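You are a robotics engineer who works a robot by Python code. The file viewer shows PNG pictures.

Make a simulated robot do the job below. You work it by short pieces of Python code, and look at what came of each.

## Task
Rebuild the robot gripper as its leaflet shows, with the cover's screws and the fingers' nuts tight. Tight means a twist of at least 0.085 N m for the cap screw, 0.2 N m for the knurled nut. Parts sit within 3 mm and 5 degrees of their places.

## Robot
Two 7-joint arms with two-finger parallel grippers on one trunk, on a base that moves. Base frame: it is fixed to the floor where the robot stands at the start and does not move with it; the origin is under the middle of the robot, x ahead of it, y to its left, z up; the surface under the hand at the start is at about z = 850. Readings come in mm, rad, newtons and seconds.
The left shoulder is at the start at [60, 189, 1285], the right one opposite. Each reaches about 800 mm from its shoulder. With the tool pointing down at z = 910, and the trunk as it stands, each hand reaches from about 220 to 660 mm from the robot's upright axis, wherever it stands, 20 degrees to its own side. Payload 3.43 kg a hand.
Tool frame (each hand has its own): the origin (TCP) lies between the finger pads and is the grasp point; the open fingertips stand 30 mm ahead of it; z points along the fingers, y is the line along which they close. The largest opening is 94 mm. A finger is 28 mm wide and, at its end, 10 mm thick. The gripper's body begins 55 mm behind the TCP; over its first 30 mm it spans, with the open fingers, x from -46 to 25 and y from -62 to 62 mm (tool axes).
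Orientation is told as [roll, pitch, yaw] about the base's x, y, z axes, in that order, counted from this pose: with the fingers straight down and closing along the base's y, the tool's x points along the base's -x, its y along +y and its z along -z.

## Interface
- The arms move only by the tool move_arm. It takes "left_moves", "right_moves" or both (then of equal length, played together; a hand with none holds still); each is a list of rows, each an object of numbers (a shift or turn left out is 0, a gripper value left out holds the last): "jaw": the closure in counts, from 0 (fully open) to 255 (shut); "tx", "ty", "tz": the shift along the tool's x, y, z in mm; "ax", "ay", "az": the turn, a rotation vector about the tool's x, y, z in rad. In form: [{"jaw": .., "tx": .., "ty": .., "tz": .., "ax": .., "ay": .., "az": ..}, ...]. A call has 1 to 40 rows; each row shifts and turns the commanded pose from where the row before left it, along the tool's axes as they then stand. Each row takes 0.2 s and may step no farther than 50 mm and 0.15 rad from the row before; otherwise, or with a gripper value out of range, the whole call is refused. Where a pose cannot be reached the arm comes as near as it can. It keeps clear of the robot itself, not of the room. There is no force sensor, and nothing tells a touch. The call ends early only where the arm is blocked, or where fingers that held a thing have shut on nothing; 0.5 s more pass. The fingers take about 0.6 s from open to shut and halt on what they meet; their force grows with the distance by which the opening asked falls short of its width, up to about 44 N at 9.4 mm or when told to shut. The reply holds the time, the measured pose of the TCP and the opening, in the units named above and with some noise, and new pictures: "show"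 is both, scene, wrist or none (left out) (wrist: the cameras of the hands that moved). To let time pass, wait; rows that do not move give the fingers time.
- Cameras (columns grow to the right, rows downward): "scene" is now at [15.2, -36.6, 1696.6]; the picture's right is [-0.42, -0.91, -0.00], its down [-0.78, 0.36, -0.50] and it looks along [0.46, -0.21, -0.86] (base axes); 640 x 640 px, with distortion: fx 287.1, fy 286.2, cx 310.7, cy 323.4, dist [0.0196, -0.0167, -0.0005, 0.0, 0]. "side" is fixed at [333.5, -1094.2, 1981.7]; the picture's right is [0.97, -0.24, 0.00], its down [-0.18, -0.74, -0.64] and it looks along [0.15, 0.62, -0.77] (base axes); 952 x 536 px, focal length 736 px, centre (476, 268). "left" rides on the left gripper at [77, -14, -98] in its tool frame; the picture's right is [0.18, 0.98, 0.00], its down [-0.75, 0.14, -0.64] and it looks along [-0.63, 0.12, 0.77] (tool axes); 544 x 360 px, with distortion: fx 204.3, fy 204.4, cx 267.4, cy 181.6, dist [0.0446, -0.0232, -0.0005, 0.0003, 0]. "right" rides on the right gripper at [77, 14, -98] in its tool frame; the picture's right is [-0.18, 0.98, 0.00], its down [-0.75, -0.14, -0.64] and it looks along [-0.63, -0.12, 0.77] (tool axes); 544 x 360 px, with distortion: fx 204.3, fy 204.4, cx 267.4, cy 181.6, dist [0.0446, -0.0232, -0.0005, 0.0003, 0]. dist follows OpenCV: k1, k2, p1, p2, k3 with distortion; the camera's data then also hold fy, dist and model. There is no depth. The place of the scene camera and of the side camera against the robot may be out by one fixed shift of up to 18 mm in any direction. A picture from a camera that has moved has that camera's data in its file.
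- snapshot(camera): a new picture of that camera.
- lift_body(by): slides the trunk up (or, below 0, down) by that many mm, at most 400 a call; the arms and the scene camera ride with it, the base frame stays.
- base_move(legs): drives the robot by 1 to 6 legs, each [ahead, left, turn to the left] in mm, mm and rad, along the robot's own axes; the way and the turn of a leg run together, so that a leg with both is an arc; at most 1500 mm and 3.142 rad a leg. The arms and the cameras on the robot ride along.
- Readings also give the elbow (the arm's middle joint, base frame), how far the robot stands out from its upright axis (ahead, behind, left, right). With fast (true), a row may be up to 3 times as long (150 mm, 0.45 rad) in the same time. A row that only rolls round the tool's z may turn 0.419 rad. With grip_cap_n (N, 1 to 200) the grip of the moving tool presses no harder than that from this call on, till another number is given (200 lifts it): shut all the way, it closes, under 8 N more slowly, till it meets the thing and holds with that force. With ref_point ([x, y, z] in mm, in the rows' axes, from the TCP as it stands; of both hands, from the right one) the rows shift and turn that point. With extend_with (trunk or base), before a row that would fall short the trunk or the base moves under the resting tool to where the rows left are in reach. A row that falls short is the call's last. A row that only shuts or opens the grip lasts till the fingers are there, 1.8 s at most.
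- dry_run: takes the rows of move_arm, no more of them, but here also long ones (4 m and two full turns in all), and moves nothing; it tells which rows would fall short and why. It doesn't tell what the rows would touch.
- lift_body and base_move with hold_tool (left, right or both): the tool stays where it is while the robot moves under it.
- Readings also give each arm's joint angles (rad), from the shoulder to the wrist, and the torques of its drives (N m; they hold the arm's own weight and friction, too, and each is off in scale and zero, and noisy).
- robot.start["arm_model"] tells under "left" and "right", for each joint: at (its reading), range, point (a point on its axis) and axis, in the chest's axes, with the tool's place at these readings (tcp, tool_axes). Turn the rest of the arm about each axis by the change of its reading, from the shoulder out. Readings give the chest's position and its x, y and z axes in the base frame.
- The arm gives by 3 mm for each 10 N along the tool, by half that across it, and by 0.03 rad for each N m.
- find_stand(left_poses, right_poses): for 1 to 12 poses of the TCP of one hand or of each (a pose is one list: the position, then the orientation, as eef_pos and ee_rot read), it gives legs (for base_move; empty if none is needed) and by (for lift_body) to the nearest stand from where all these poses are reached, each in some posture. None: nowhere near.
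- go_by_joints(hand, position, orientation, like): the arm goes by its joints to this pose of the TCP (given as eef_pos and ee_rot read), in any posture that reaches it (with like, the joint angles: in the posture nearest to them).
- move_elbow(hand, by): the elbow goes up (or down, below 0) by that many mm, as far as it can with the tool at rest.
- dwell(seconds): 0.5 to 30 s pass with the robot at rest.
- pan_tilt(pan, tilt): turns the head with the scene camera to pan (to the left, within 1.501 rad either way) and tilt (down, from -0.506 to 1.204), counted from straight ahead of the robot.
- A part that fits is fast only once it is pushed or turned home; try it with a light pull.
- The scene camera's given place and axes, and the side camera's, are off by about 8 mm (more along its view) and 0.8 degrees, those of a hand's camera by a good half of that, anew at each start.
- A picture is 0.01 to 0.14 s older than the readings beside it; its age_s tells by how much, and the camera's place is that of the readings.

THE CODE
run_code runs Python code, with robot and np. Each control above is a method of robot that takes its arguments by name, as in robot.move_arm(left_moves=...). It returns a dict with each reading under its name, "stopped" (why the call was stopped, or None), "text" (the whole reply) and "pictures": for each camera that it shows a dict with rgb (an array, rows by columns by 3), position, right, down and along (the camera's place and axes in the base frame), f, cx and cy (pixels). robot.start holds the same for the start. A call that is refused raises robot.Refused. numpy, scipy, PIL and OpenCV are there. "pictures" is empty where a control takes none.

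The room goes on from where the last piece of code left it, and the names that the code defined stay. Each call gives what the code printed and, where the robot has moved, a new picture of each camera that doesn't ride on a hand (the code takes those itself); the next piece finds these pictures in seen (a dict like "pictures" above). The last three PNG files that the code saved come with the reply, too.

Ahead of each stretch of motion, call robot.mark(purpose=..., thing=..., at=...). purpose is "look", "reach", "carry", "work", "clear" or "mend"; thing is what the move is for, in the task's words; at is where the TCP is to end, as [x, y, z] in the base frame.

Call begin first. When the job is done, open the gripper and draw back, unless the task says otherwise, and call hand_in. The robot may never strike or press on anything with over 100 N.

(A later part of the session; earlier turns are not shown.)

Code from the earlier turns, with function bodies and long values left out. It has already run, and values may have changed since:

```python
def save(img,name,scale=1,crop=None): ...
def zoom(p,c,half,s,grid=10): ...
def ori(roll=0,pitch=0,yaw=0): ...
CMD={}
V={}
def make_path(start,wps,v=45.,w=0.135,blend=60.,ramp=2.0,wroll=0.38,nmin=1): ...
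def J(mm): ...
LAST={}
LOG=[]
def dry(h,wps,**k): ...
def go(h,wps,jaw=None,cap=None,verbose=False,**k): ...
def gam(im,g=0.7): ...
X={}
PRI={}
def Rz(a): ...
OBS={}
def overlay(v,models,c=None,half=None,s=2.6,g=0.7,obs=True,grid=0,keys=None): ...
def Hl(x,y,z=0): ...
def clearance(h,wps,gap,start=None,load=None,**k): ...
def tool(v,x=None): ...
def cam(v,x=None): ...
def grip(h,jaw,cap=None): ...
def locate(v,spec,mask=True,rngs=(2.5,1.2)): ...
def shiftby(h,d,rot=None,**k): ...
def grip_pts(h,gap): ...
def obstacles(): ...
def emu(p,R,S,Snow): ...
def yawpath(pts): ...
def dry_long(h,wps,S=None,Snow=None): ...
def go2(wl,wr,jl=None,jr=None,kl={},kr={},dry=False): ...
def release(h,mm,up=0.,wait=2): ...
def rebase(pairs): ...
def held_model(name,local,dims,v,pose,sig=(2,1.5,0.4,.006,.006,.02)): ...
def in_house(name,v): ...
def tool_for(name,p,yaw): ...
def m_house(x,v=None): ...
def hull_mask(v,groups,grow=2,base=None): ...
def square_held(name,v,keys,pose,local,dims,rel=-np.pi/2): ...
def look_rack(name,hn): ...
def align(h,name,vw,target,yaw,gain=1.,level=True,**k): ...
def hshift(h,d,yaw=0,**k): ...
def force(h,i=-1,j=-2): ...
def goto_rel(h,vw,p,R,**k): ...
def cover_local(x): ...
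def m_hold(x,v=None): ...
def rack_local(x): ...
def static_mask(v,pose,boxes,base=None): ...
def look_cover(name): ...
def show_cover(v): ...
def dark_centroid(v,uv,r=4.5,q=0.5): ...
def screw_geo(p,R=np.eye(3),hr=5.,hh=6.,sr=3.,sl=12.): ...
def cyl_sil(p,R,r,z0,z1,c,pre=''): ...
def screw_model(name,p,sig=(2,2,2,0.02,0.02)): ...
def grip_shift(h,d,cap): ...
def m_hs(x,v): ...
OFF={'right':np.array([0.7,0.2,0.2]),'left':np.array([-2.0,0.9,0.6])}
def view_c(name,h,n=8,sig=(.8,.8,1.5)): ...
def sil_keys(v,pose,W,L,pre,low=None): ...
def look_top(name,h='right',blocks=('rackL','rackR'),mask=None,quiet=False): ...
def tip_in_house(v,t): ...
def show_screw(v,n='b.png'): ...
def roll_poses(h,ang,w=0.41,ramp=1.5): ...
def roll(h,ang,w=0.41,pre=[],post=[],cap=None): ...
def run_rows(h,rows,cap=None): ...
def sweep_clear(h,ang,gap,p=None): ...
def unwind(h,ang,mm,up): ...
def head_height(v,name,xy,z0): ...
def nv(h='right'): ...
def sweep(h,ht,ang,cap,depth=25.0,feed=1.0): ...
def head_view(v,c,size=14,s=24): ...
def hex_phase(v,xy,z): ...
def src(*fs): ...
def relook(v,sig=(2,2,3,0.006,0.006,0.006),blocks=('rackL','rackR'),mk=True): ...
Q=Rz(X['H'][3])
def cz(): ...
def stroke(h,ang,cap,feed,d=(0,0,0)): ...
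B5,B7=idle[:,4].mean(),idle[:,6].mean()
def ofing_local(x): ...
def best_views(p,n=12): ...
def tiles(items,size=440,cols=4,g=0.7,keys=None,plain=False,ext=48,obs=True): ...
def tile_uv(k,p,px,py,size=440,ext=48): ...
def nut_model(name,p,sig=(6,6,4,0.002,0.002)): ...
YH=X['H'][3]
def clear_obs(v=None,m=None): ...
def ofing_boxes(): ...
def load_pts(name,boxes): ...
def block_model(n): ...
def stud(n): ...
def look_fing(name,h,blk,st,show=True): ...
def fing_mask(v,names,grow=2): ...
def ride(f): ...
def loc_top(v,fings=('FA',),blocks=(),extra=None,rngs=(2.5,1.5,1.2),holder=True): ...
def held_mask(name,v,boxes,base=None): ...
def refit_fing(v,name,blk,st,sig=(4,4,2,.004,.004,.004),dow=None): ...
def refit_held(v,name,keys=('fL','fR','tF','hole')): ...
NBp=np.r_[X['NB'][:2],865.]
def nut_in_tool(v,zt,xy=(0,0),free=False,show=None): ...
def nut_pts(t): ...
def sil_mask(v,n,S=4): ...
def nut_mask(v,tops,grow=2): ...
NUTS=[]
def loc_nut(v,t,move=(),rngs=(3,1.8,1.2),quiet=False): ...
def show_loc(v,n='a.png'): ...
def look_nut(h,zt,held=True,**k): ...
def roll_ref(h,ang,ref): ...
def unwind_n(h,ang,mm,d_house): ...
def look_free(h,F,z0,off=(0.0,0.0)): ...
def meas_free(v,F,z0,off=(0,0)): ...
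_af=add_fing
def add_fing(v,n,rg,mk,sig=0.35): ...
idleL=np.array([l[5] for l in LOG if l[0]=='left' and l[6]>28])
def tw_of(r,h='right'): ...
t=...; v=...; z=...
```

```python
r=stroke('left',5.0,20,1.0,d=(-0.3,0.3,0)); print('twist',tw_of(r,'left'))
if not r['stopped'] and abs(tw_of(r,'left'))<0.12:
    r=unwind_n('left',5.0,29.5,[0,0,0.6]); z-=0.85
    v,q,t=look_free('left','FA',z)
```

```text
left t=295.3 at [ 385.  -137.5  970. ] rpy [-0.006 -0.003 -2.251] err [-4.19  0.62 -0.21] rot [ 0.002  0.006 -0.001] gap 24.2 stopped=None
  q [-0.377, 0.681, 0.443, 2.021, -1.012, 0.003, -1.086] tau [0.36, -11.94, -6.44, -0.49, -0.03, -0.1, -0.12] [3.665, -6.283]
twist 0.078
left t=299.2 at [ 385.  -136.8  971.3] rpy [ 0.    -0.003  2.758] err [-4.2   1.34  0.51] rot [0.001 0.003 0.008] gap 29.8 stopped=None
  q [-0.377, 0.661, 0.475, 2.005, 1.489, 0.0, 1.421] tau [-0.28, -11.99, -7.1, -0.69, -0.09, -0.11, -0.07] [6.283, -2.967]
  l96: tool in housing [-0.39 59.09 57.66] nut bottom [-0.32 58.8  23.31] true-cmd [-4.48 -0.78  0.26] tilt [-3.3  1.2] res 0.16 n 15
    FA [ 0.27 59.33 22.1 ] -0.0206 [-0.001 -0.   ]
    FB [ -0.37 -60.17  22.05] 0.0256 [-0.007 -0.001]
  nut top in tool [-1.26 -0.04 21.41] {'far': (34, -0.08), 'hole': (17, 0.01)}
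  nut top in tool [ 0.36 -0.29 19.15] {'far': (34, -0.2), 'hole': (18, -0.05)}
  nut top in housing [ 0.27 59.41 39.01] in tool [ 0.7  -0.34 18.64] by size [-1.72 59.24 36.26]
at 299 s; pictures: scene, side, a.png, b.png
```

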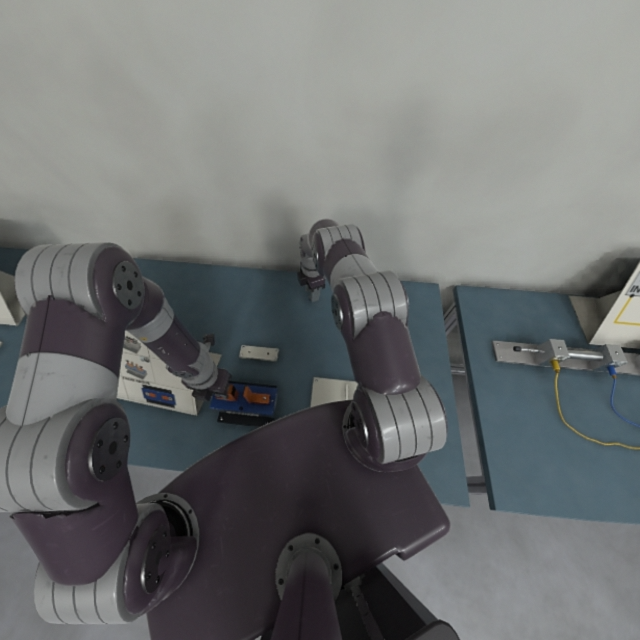

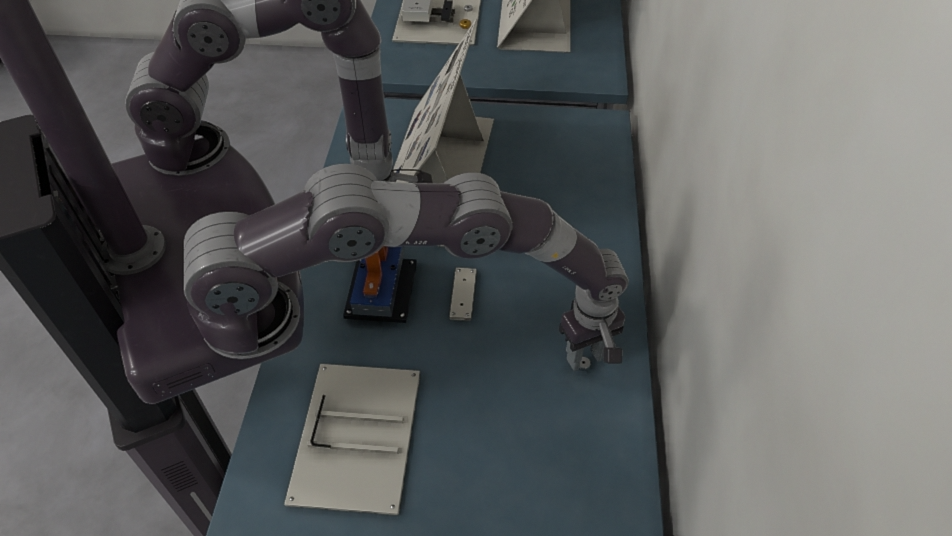

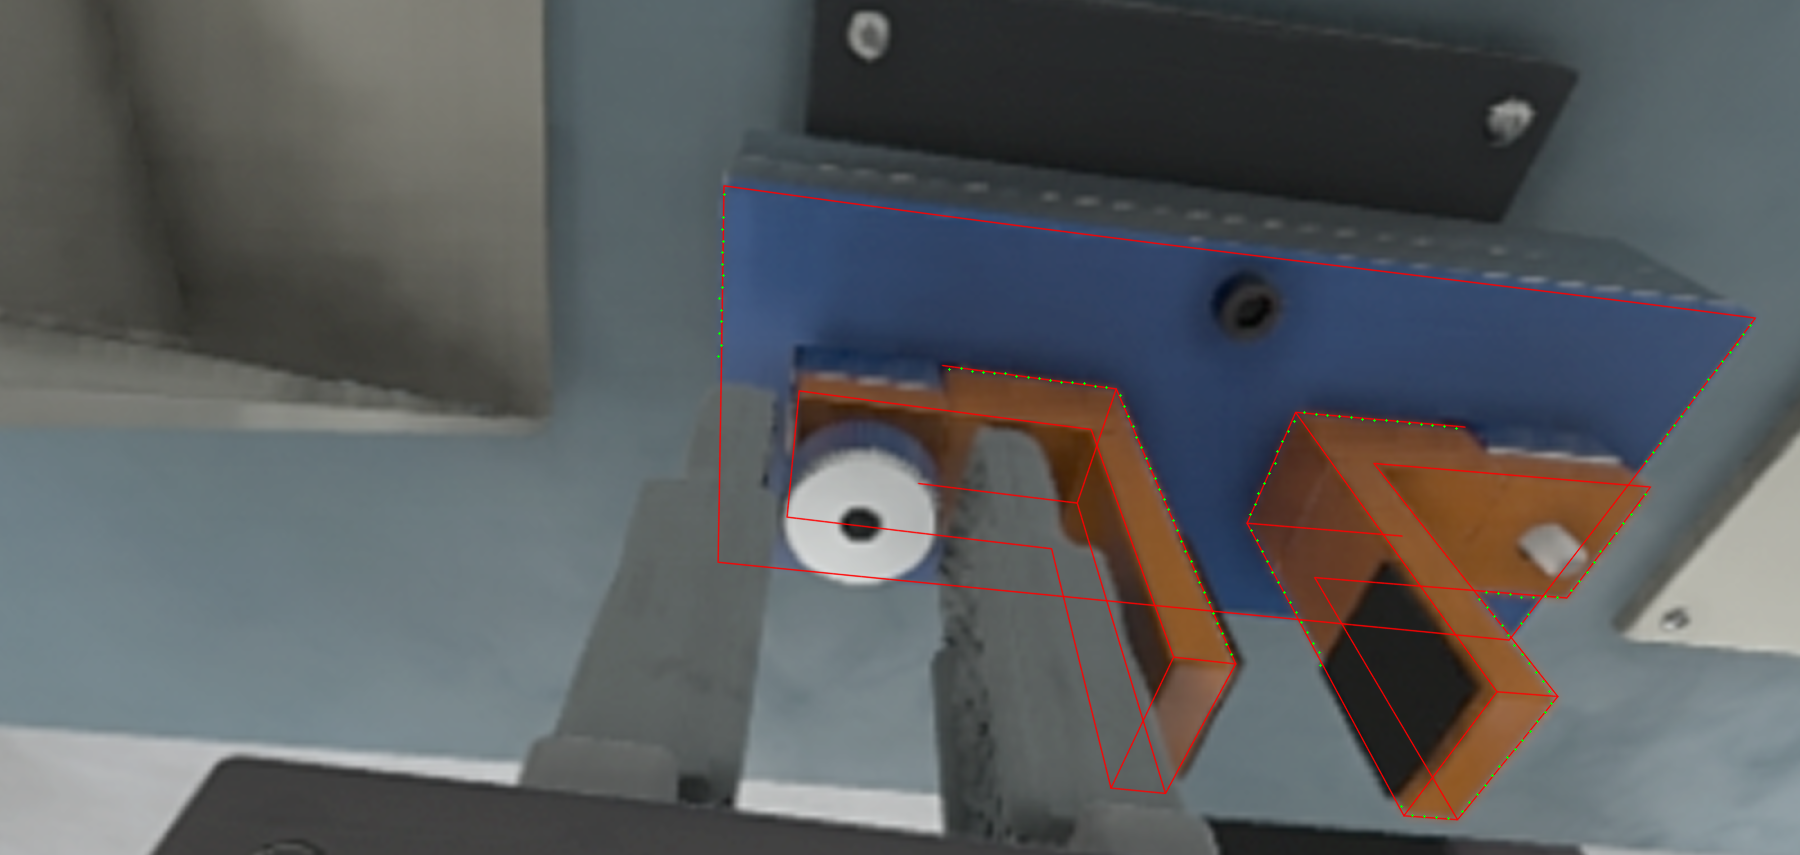

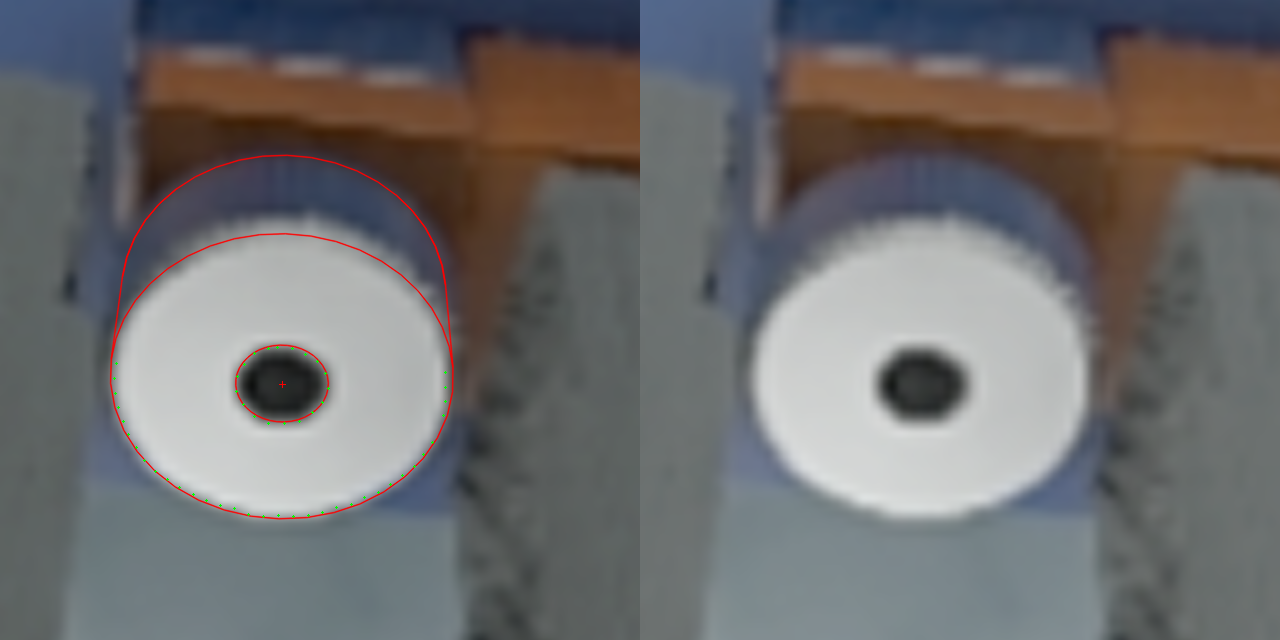

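```python
r=run_rows('left',[{'tx':0.3,'ty':-0.3},{'jaw':255},{'az':0.14},{'az':0.2},{'az':0.1}],cap=40); print('twist',tw_of(r,'left'))
if not r['stopped'] and abs(tw_of(r,'left'))<0.3:
    r=roll('left',0.6); print('twist',tw_of(r,'left'))
v=view_c(nv('left'),'left'); save(zoom(gam(V[v]['rgb'],0.7),(272,140),(200,95),4.5,0),'a.png')
```

```text
left t=300.7 at [ 386.5 -137.6  970.4] rpy [-0.001 -0.008  2.321] err [-3.1   0.42 -0.4 ] rot [0.007 0.005 0.011] gap 23.2 stopped=None
  q [-0.379, 0.702, 0.403, 2.042, 1.272, -0.005, 1.204] tau [-0.26, -11.88, -7.5, -1.66, -0.39, -0.19, -0.33] [6.283, -3.316]
twist 0.325
at 301 s; pictures: scene, side, a.png
```

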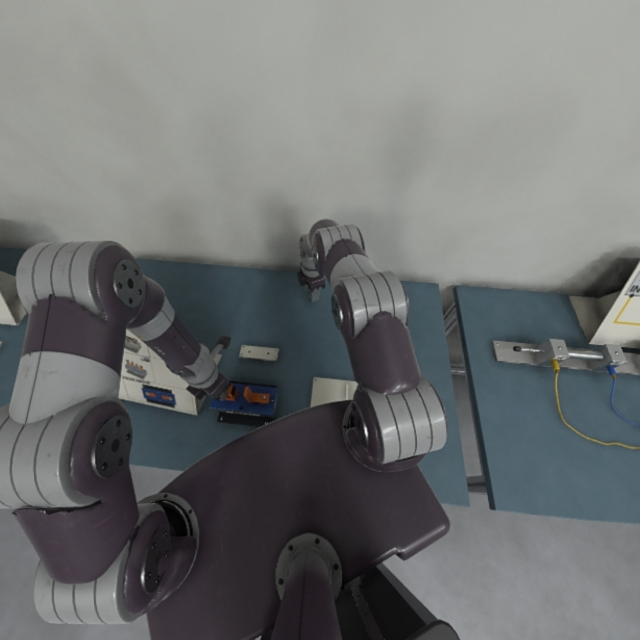

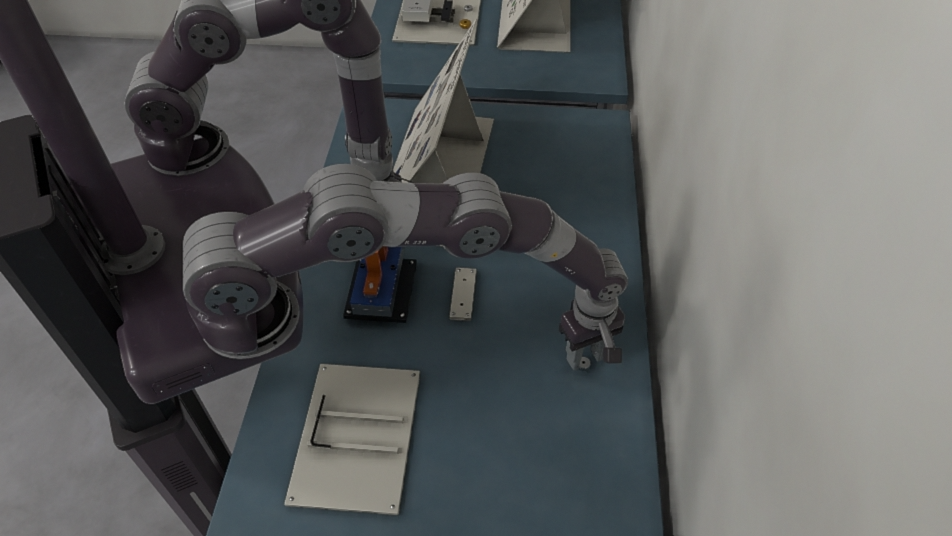

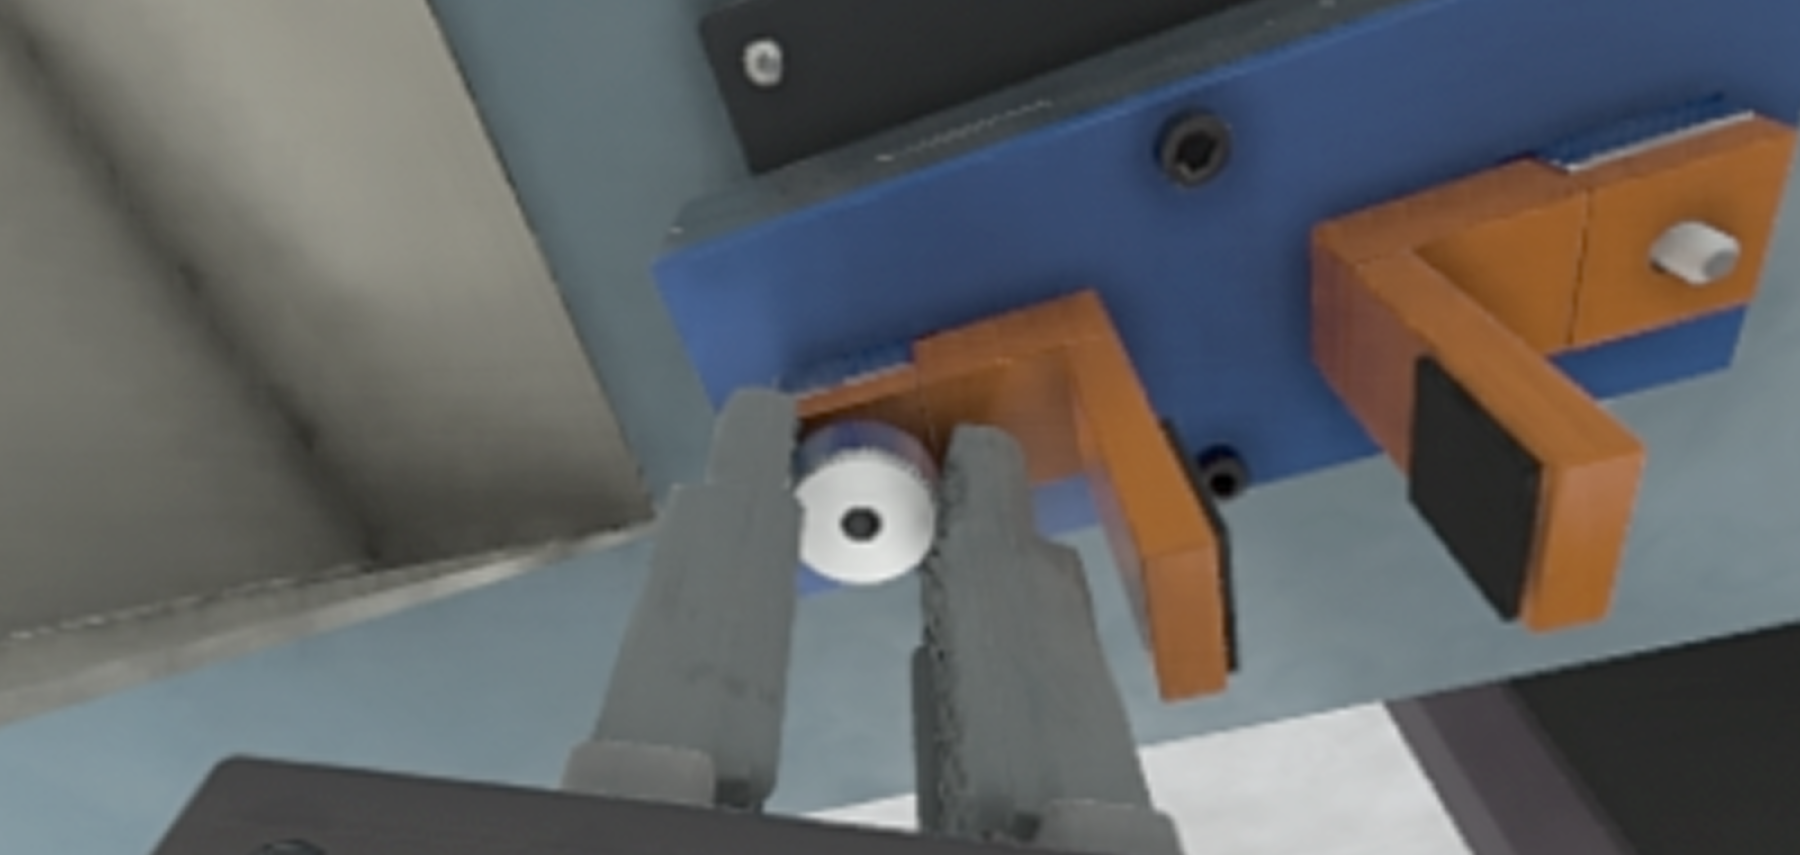

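```python
r=run_rows('left',[{'az':0.08},{'az':0.07}]); print('twist',tw_of(r,'left'))
v=view_c(nv('left'),'left',sig=(1.5,1.5,1.0)); v,q,t=meas_free(v,'FA',38.5)
```

```text
left t=301.3 at [ 385.7 -137.7  972.3] rpy [ 0.004 -0.006  2.181] err [-3.85  0.24  1.43] rot [0.003 0.007 0.021] gap 23.1 stopped=None
  q [-0.372, 0.695, 0.414, 2.037, 1.197, 0.0, 1.131] tau [0.18, -11.36, -6.17, -0.5, -0.49, -0.64, -0.45] [6.283, -3.491]
twist 0.44
  l98: tool in housing [ 1.42 59.73 58.72] nut bottom [ 1.03 59.61 23.77] true-cmd [-2.99 -0.41  1.32] tilt [-6.6  2.3] res 0.15 n 19
    FA [ 1.24 59.95 22.06] -0.0303 [-0.002  0.003]
    FB [ -0.98 -60.11  22.08] -0.0028 [-0.004  0.004]
  nut top in tool [-1.38  0.07 21.67] {'far': (18, -0.03), 'hole': (17, 0.0)}
  nut top in tool [-0.31 -0.08 20.22] {'far': (18, -0.11), 'hole': (17, -0.09)}
  nut top in housing [ 1.24 59.95 38.75] in tool [-0.14 -0.11 19.97] by size [ 0.13 60.55 37.06]
at 301 s; pictures: scene, side, a.png, b.png
```

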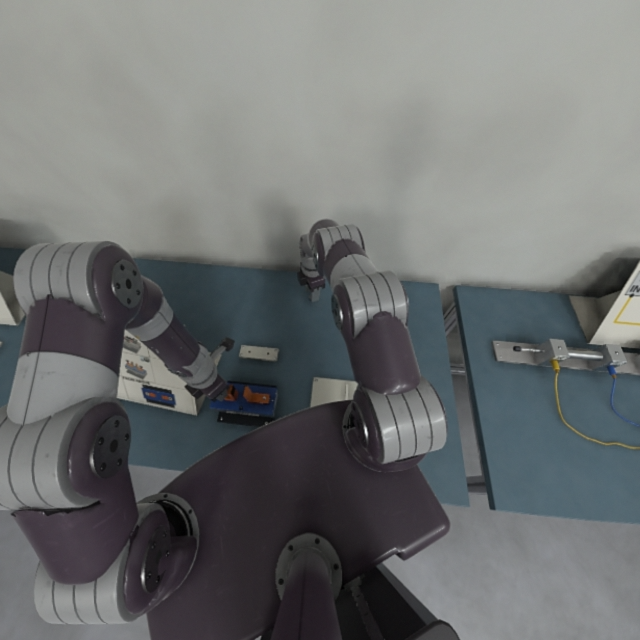

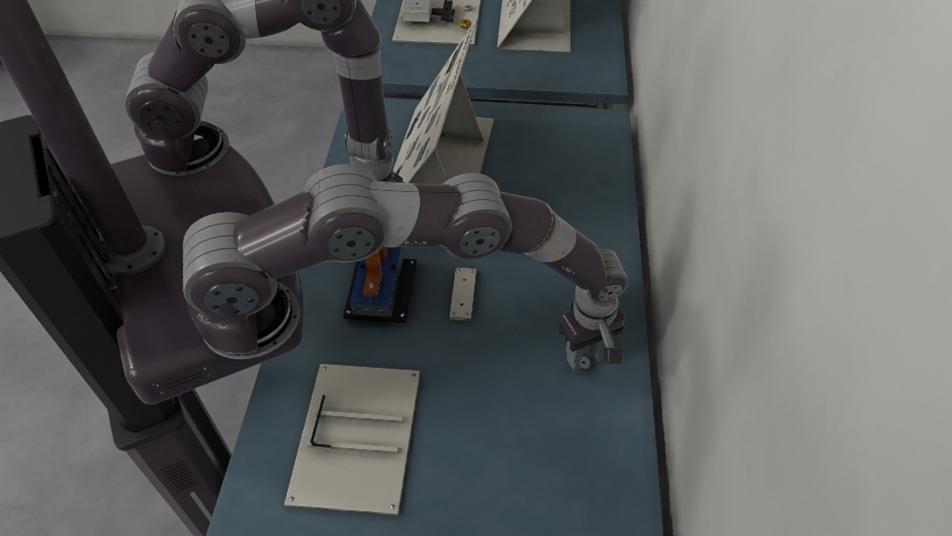

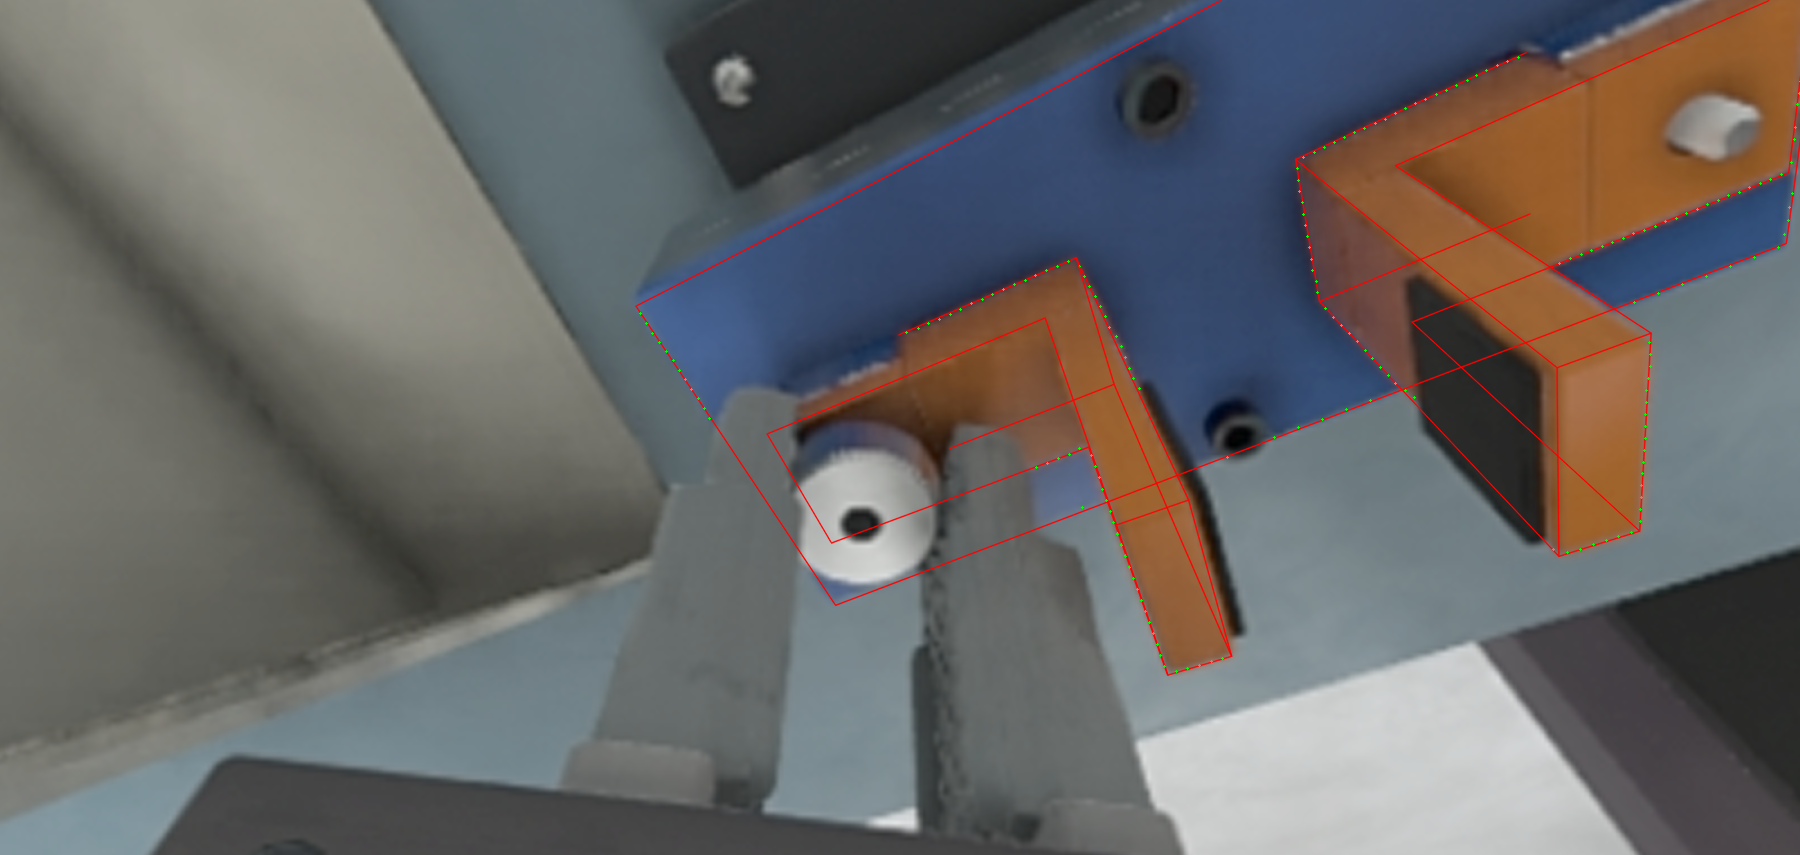

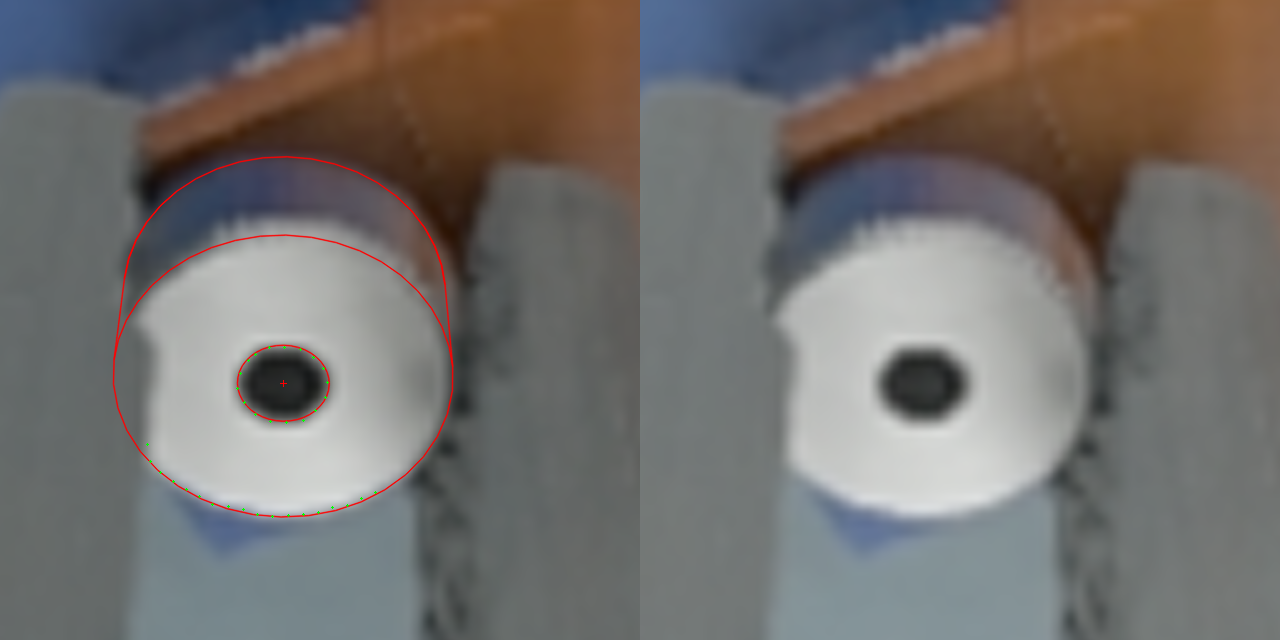

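```python
NUTS.append(Hl(0.5,59.7,37.3))
pl,Rl=CMD['left']; pr,Rr=CMD['right']
vb=view_c(nv('right'),'right',sig=(1.2,1.2,0.7)); tB=nut_in_tool(vb,43.0); print(LAST['r']['right_eef_pos'],V[vb]['tp'])
dr=tool(vb)[1]@[tB[0]-0.3,tB[1],tB[2]-19.3]
wl=[(pl+[0,0,55],Rl,20),([315,-20,1075],Rl)]; wr=[(pr+[dr[0],dr[1],-8],Rr),(pr+dr,Rr)]
kl=dict(blend=15); kr=dict(blend=4)
res=go2(wl,wr,kl=kl,kr=kr,dry=True); o=OFF['left']
cl=clearance('left',[(np.array(w[0])+o,)+tuple(w[1:]) for w in wl],30,start=(pl+o,Rl),**kl); print(res,cl)
if res[1]=='every row is in reach' and cl['fingAu']>1.5 and cl['leaflet']>15:
    robot.mark(purpose='clear',thing='first knurled nut',at=[315.,-20.,1075.])
    release('left',29.5,0,wait=1)
    robot.mark(purpose='reach',thing='second knurled nut',at=[float(a) for a in NBp+[0,0,19.3]])
    r=go2(wl,wr,kl=kl,kr=kr)
    v=view_c(nv('right'),'right',sig=(1.2,1.2,0.7)); print(V[v]['tp'],V[v]['eef'],CMD['right'][0]); t=nut_in_tool(v,19.3,show='a.png'); t2=nut_in_tool(v,19.3,free=True)
```

```text
nut top in tool [-1.52 -0.88 43.01] {'far': (30, -0.18), 'hole': (15, 0.01)}
[691.2, -454.5, 906.7] [ 690.396 -454.283  908.284]
(8, 'every row is in reach') {'housing': 30.1, 'tray': 227.9, 'leaflet': 28.5, 'table': 93.6, 'leafback': 111.2, 'wall': 400.0, 'cover': 24.5, 'studL': 10.7, 'blockL': 16.0, 'studR': 88.0, 'blockR': 80.6, 'fingAu': 3.4, 'fingAf': 8.2, 'fingBu': 42.4, 'fingBf': 48.9}
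left t=302.1 at [ 387.6 -136.1  970.5] rpy [ 0.004 -0.006  2.16 ] err [-1.93  1.84 -0.29] rot [ 0.003  0.007 -0.   ] gap 29.2 stopped=None
left t=305.1 at [ 311.6  -18.2 1075.1] rpy [ 0.006 -0.005  2.161] err [-3.45  1.79  0.09] rot [0.001 0.008 0.001] gap 29.2 stopped=None
right t=305.1 at [ 691.6 -451.   883.7] rpy [ 0.003 -0.003  1.751] err [ 1.09 -2.6   0.41] rot [0.003 0.003 0.001] gap 36.3 stopped=None
[ 691.645 -450.98   883.707] [ 692.1 -451.4  883.9] [ 690.551 -448.376  883.301]
  nut top in tool [ 1.08  0.67 19.3 ] {'far': (33, -0.11), 'hole': (17, 0.09)}
  nut top in tool [ 0.46  0.54 20.18] {'far': (33, -0.09), 'hole': (17, 0.11)}
at 305 s; pictures: scene, side, a.png
```

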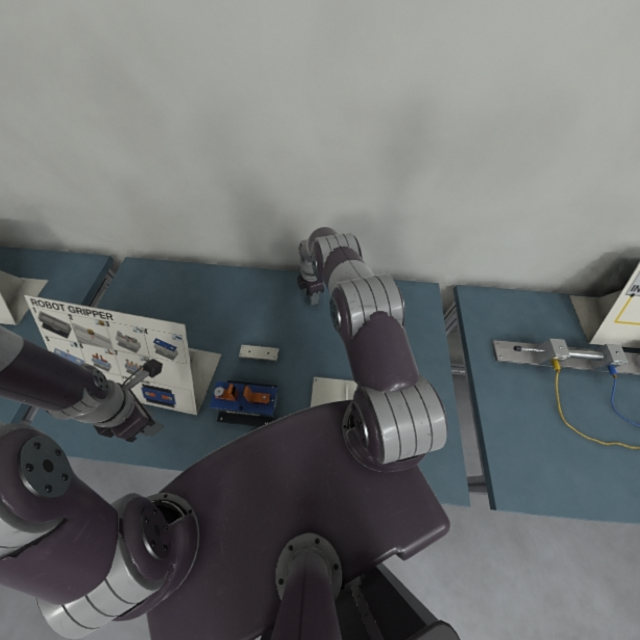

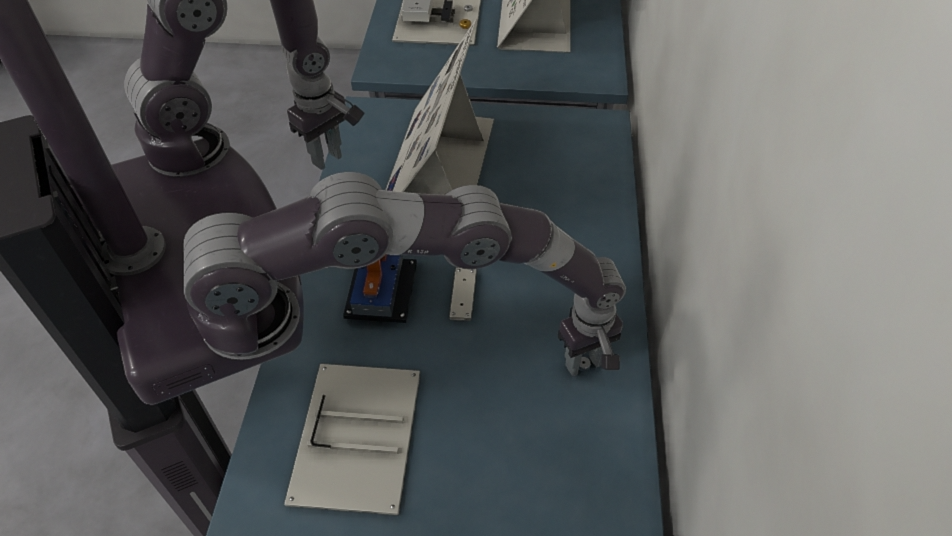

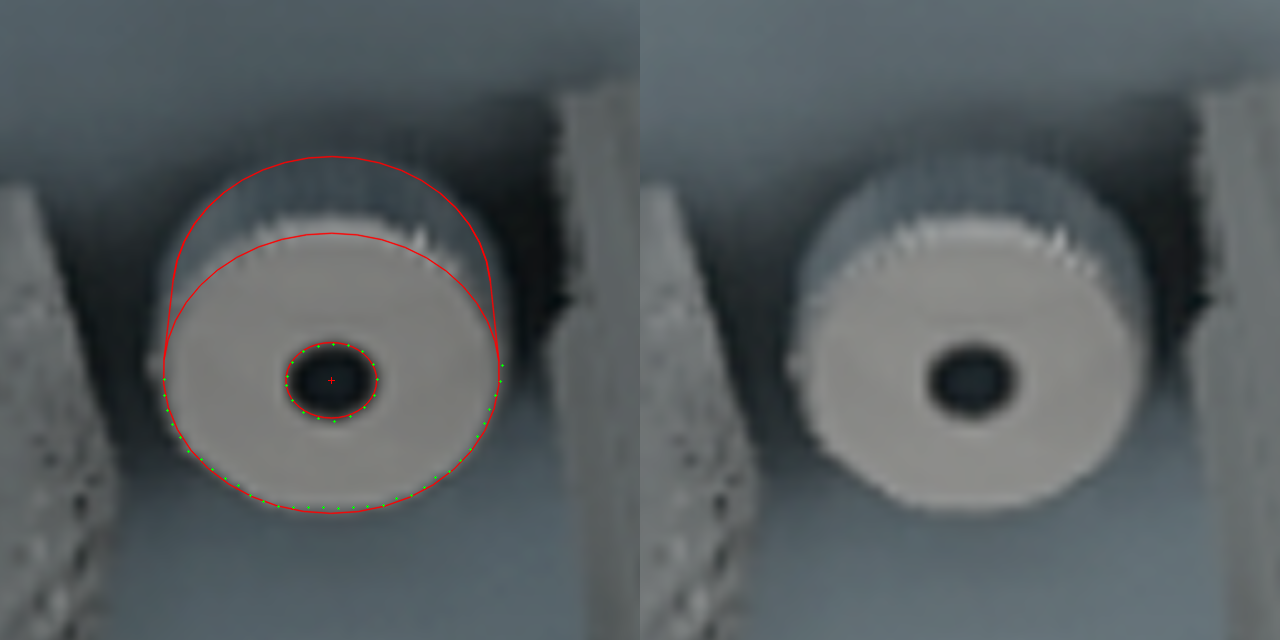

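```python
grip_shift('right',[1.1,0.5,0],40)
v=view_c(nv('right'),'right',sig=(1.2,1.2,0.7)); print(V[v]['tp'],V[v]['eef']); tB=nut_in_tool(v,18.8,show='a.png')
p0,R0_=CMD['right']; OFF['right']=np.array([1.4,-0.9,0.0]); sr2=np.array([-0.3,-59.8,30.0])
for yw in (3.8,):
    pT=Hl(sr2[0],sr2[1],30+15+tB[2]+3.5)-OFF['right']-ori(0,0,yw)@[tB[0],0,0]
    wps=[(p0+[0,0,35],R0_,25),([520,-375,1000],ori(0,0,2.6)),(pT+[10,-28,24],ori(0,0,yw-0.15)),(pT+[0,0,12],ori(0,0,yw)),(pT,ori(0,0,yw),12)]; kw=dict(blend=[20,50,15,6])
    print(len(make_path(CMD['right'],wps,**kw)),dry('right',wps,**kw)); print(clearance('right',wps,25,**kw)); print(clearance('right',wps,25,load=nut_pts(tB),**kw))
print(dry_long('right',[(w[0],w[1]) for w in wps]+[(pT-[0,0,10],ori(0,0,yw-a)) for a in(0,1,2,3,4,5,5.8)]))
```

```text
right t=305.7 at [ 691.5 -451.4  884. ] rpy [ 0.002 -0.004  1.751] err [ 1.25 -1.9   0.71] rot [0.004 0.003 0.001] gap 23.5 stopped=None
[ 691.508 -451.448  884.013] [ 692.2 -452.7  884.9]
  nut top in tool [ 0.6  -0.22 18.8 ] {'far': (16, -0.2), 'hole': (17, -0.01)}
20 every row is in reach
{'housing': 37.3, 'tray': 125.2, 'leaflet': 95.2, 'table': 5.5, 'leafback': 168.5, 'wall': 56.5, 'cover': 31.7, 'studL': 93.7, 'blockL': 87.1, 'studR': 9.1, 'blockR': 23.2, 'fingAu': 47.2, 'fingAf': 54.3, 'fingBu': 8.7, 'fingBf': 15.4}
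{'housing': 33.5, 'tray': 130.0, 'leaflet': 174.7, 'table': 1.7, 'leafback': 257.4, 'wall': 102.7, 'cover': 27.9, 'studL': 104.1, 'blockL': 98.0, 'studR': 2.4, 'blockR': 19.4, 'fingAu': 61.0, 'fingAf': 65.2, 'fingBu': 22.0, 'fingBf': 11.6}
every row is in reach
at 306 s; pictures: scene, side, a.png
```

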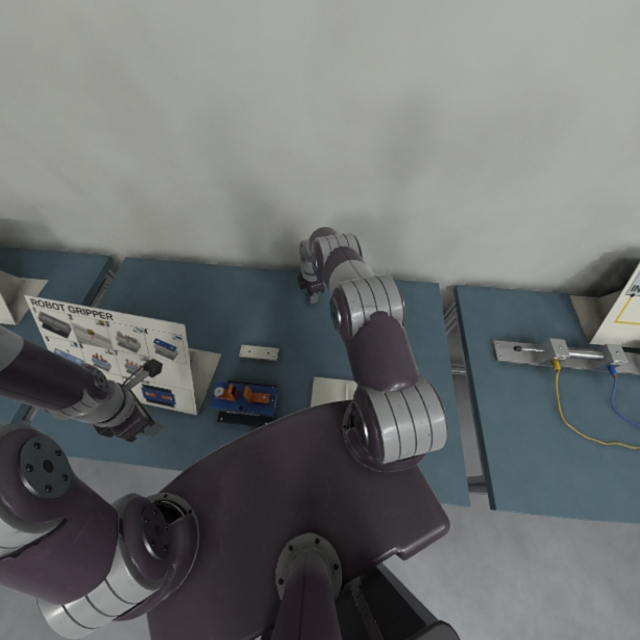

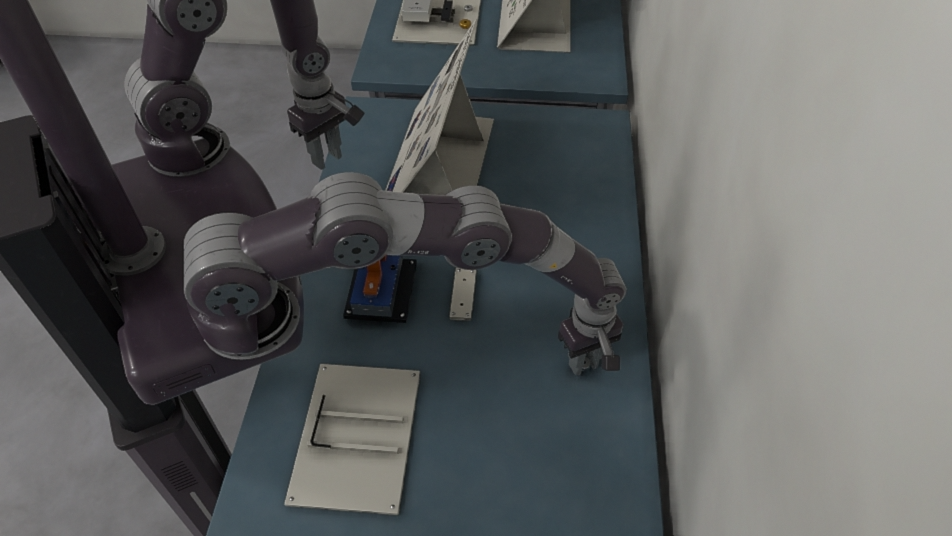

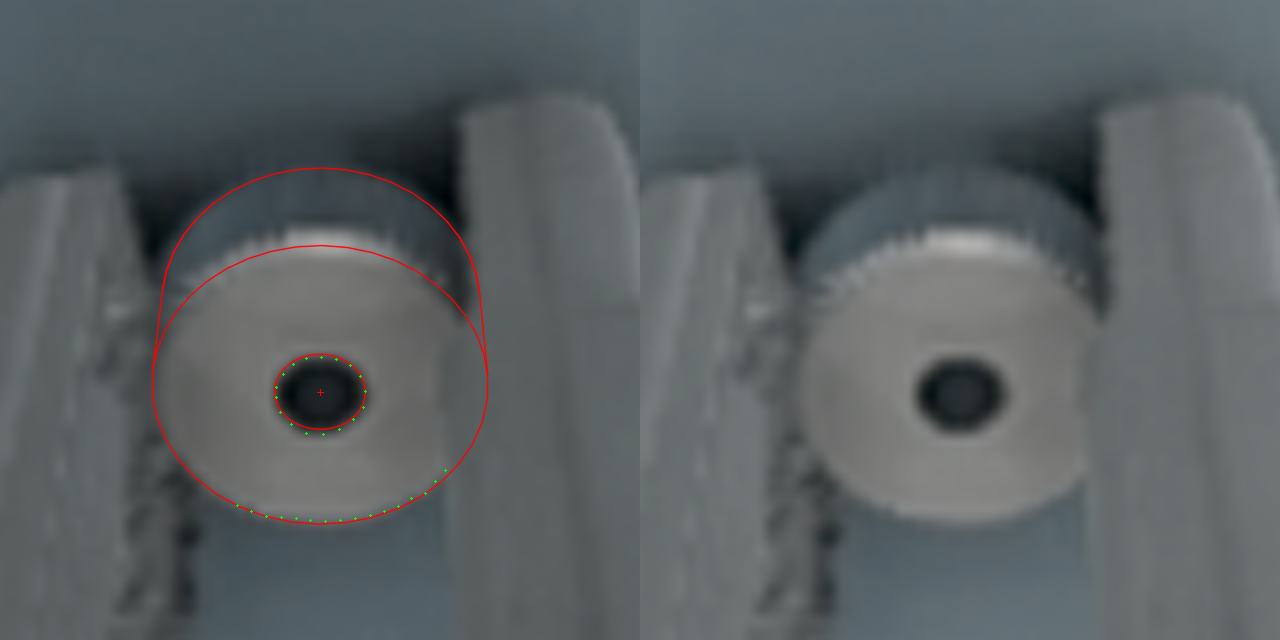

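```python
tB=np.array([0.25,-0.1,19.0]); yw=3.8
pT=Hl(sr2[0],sr2[1],30+15+tB[2]+4)-OFF['right']-ori(0,0,yw)@[tB[0],0,0]
wps=[(p0+[0,0,35],R0_,25),([520,-375,1000],ori(0,0,2.6)),(pT+[10,-28,24],ori(0,0,yw-0.15)),(pT+[0,0,12],ori(0,0,yw)),(pT,ori(0,0,yw),12)]
robot.mark(purpose='carry',thing='second knurled nut',at=[float(a) for a in Hl(sr2[0],sr2[1],60.5)])
r=go('right',wps,verbose=True,**kw); print(r["right joints allow a turn about the tool's z of"])
clear_obs(m='FA'); clear_obs(m='FB')
X['FB'][:3]=Hl(-0.5,-60.1,22.1); X['FB'][3]=YH+np.pi/2+0.005; X['FA'][:3]=Hl(0.6,59.7,22.1)
for n in('FA','FB'): PRI[n]=(np.r_[X[n][:4],0,0],np.array([0.7,0.7,0.15,0.015,0.004,0.004]))
v=view_c(nv('right'),'right',sig=(2.5,2.5,1.5)); t=nut_in_tool(v,19.0,show='b.png')
b,rr=loc_nut(v,tB,rngs=(4.5,3)); b,rr=loc_nut(v,tB,move=('FA','FB'),rngs=(2,1.2)); print({k[1:]:round(float(np.median(a)),2) for k,a in rr.items() if k[0]==v})
save(overlay(v,['coverOn','FA','FB'],(250,130),(220,130),4,keys=['oN','oF','oL','oR','fB','fL','fR','uL','uR','t','v','m']),'a.png')
```

```text
right t=310.0 at [ 348.1 -251.3  983.7] rpy [ 0.001 -0.002 -2.485] err [ 1.76 -1.46  2.23] rot [-0.003  0.001 -0.002] gap 23.5 stopped=None
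  q [-0.677, 0.3, 0.941, 1.803, -0.023, 0.098, -2.873] tau [-1.42, -7.8, -5.14, -0.2, 0.36, -0.1, 0.03]
[6.283, -2.967]
  nut top in tool [ 0.52 -0.25 19.  ] {'far': (16, -0.2), 'hole': (17, -0.0)}
  r102: tool in housing [ -0.51 -60.1   70.52] nut bottom [ -0.47 -59.94  36.52] true-cmd [ 1.54 -0.52  2.52] tilt [-0.5 -3. ] res 0.33 n 17
  r102: tool in housing [ -0.91 -60.17  70.42] nut bottom [ -0.83 -59.99  36.42] true-cmd [ 1.14 -0.58  2.42] tilt [ 0.6 -2.4] res 0.13 n 17
    FA [-0.33 58.82 22.09] 0.0002 [-0.002  0.004]
    FB [ -0.71 -59.87  22.08] 0.0084 [-0.001  0.003]
{('coverOn', 'oN'): 0.05, ('coverOn', 'oR'): -0.06, ('coverOn', 'oL'): -0.08, ('coverOn', 'lowF'): -0.18, ('FA', 'fR'): 0.21, ('FA', 'tN'): -0.14, ('FA', 'tR'): -0.09, ('FA', 'vR'): 0.0, ('FA', 'mL'): 0.04, ('FA', 'mF'): 0.14, ('FB', 'fL'): -0.07, ('FB', 'tN'): 0.09, ('FB', 'tL'): 0.1, ('FB', 'vL'): 0.23, ('FB', 'lR'): 0.34, ('FB', 'mR'): -0.19, ('FB', 'mF'): -0.11}
at 310 s; pictures: scene, side, b.png, a.png
```

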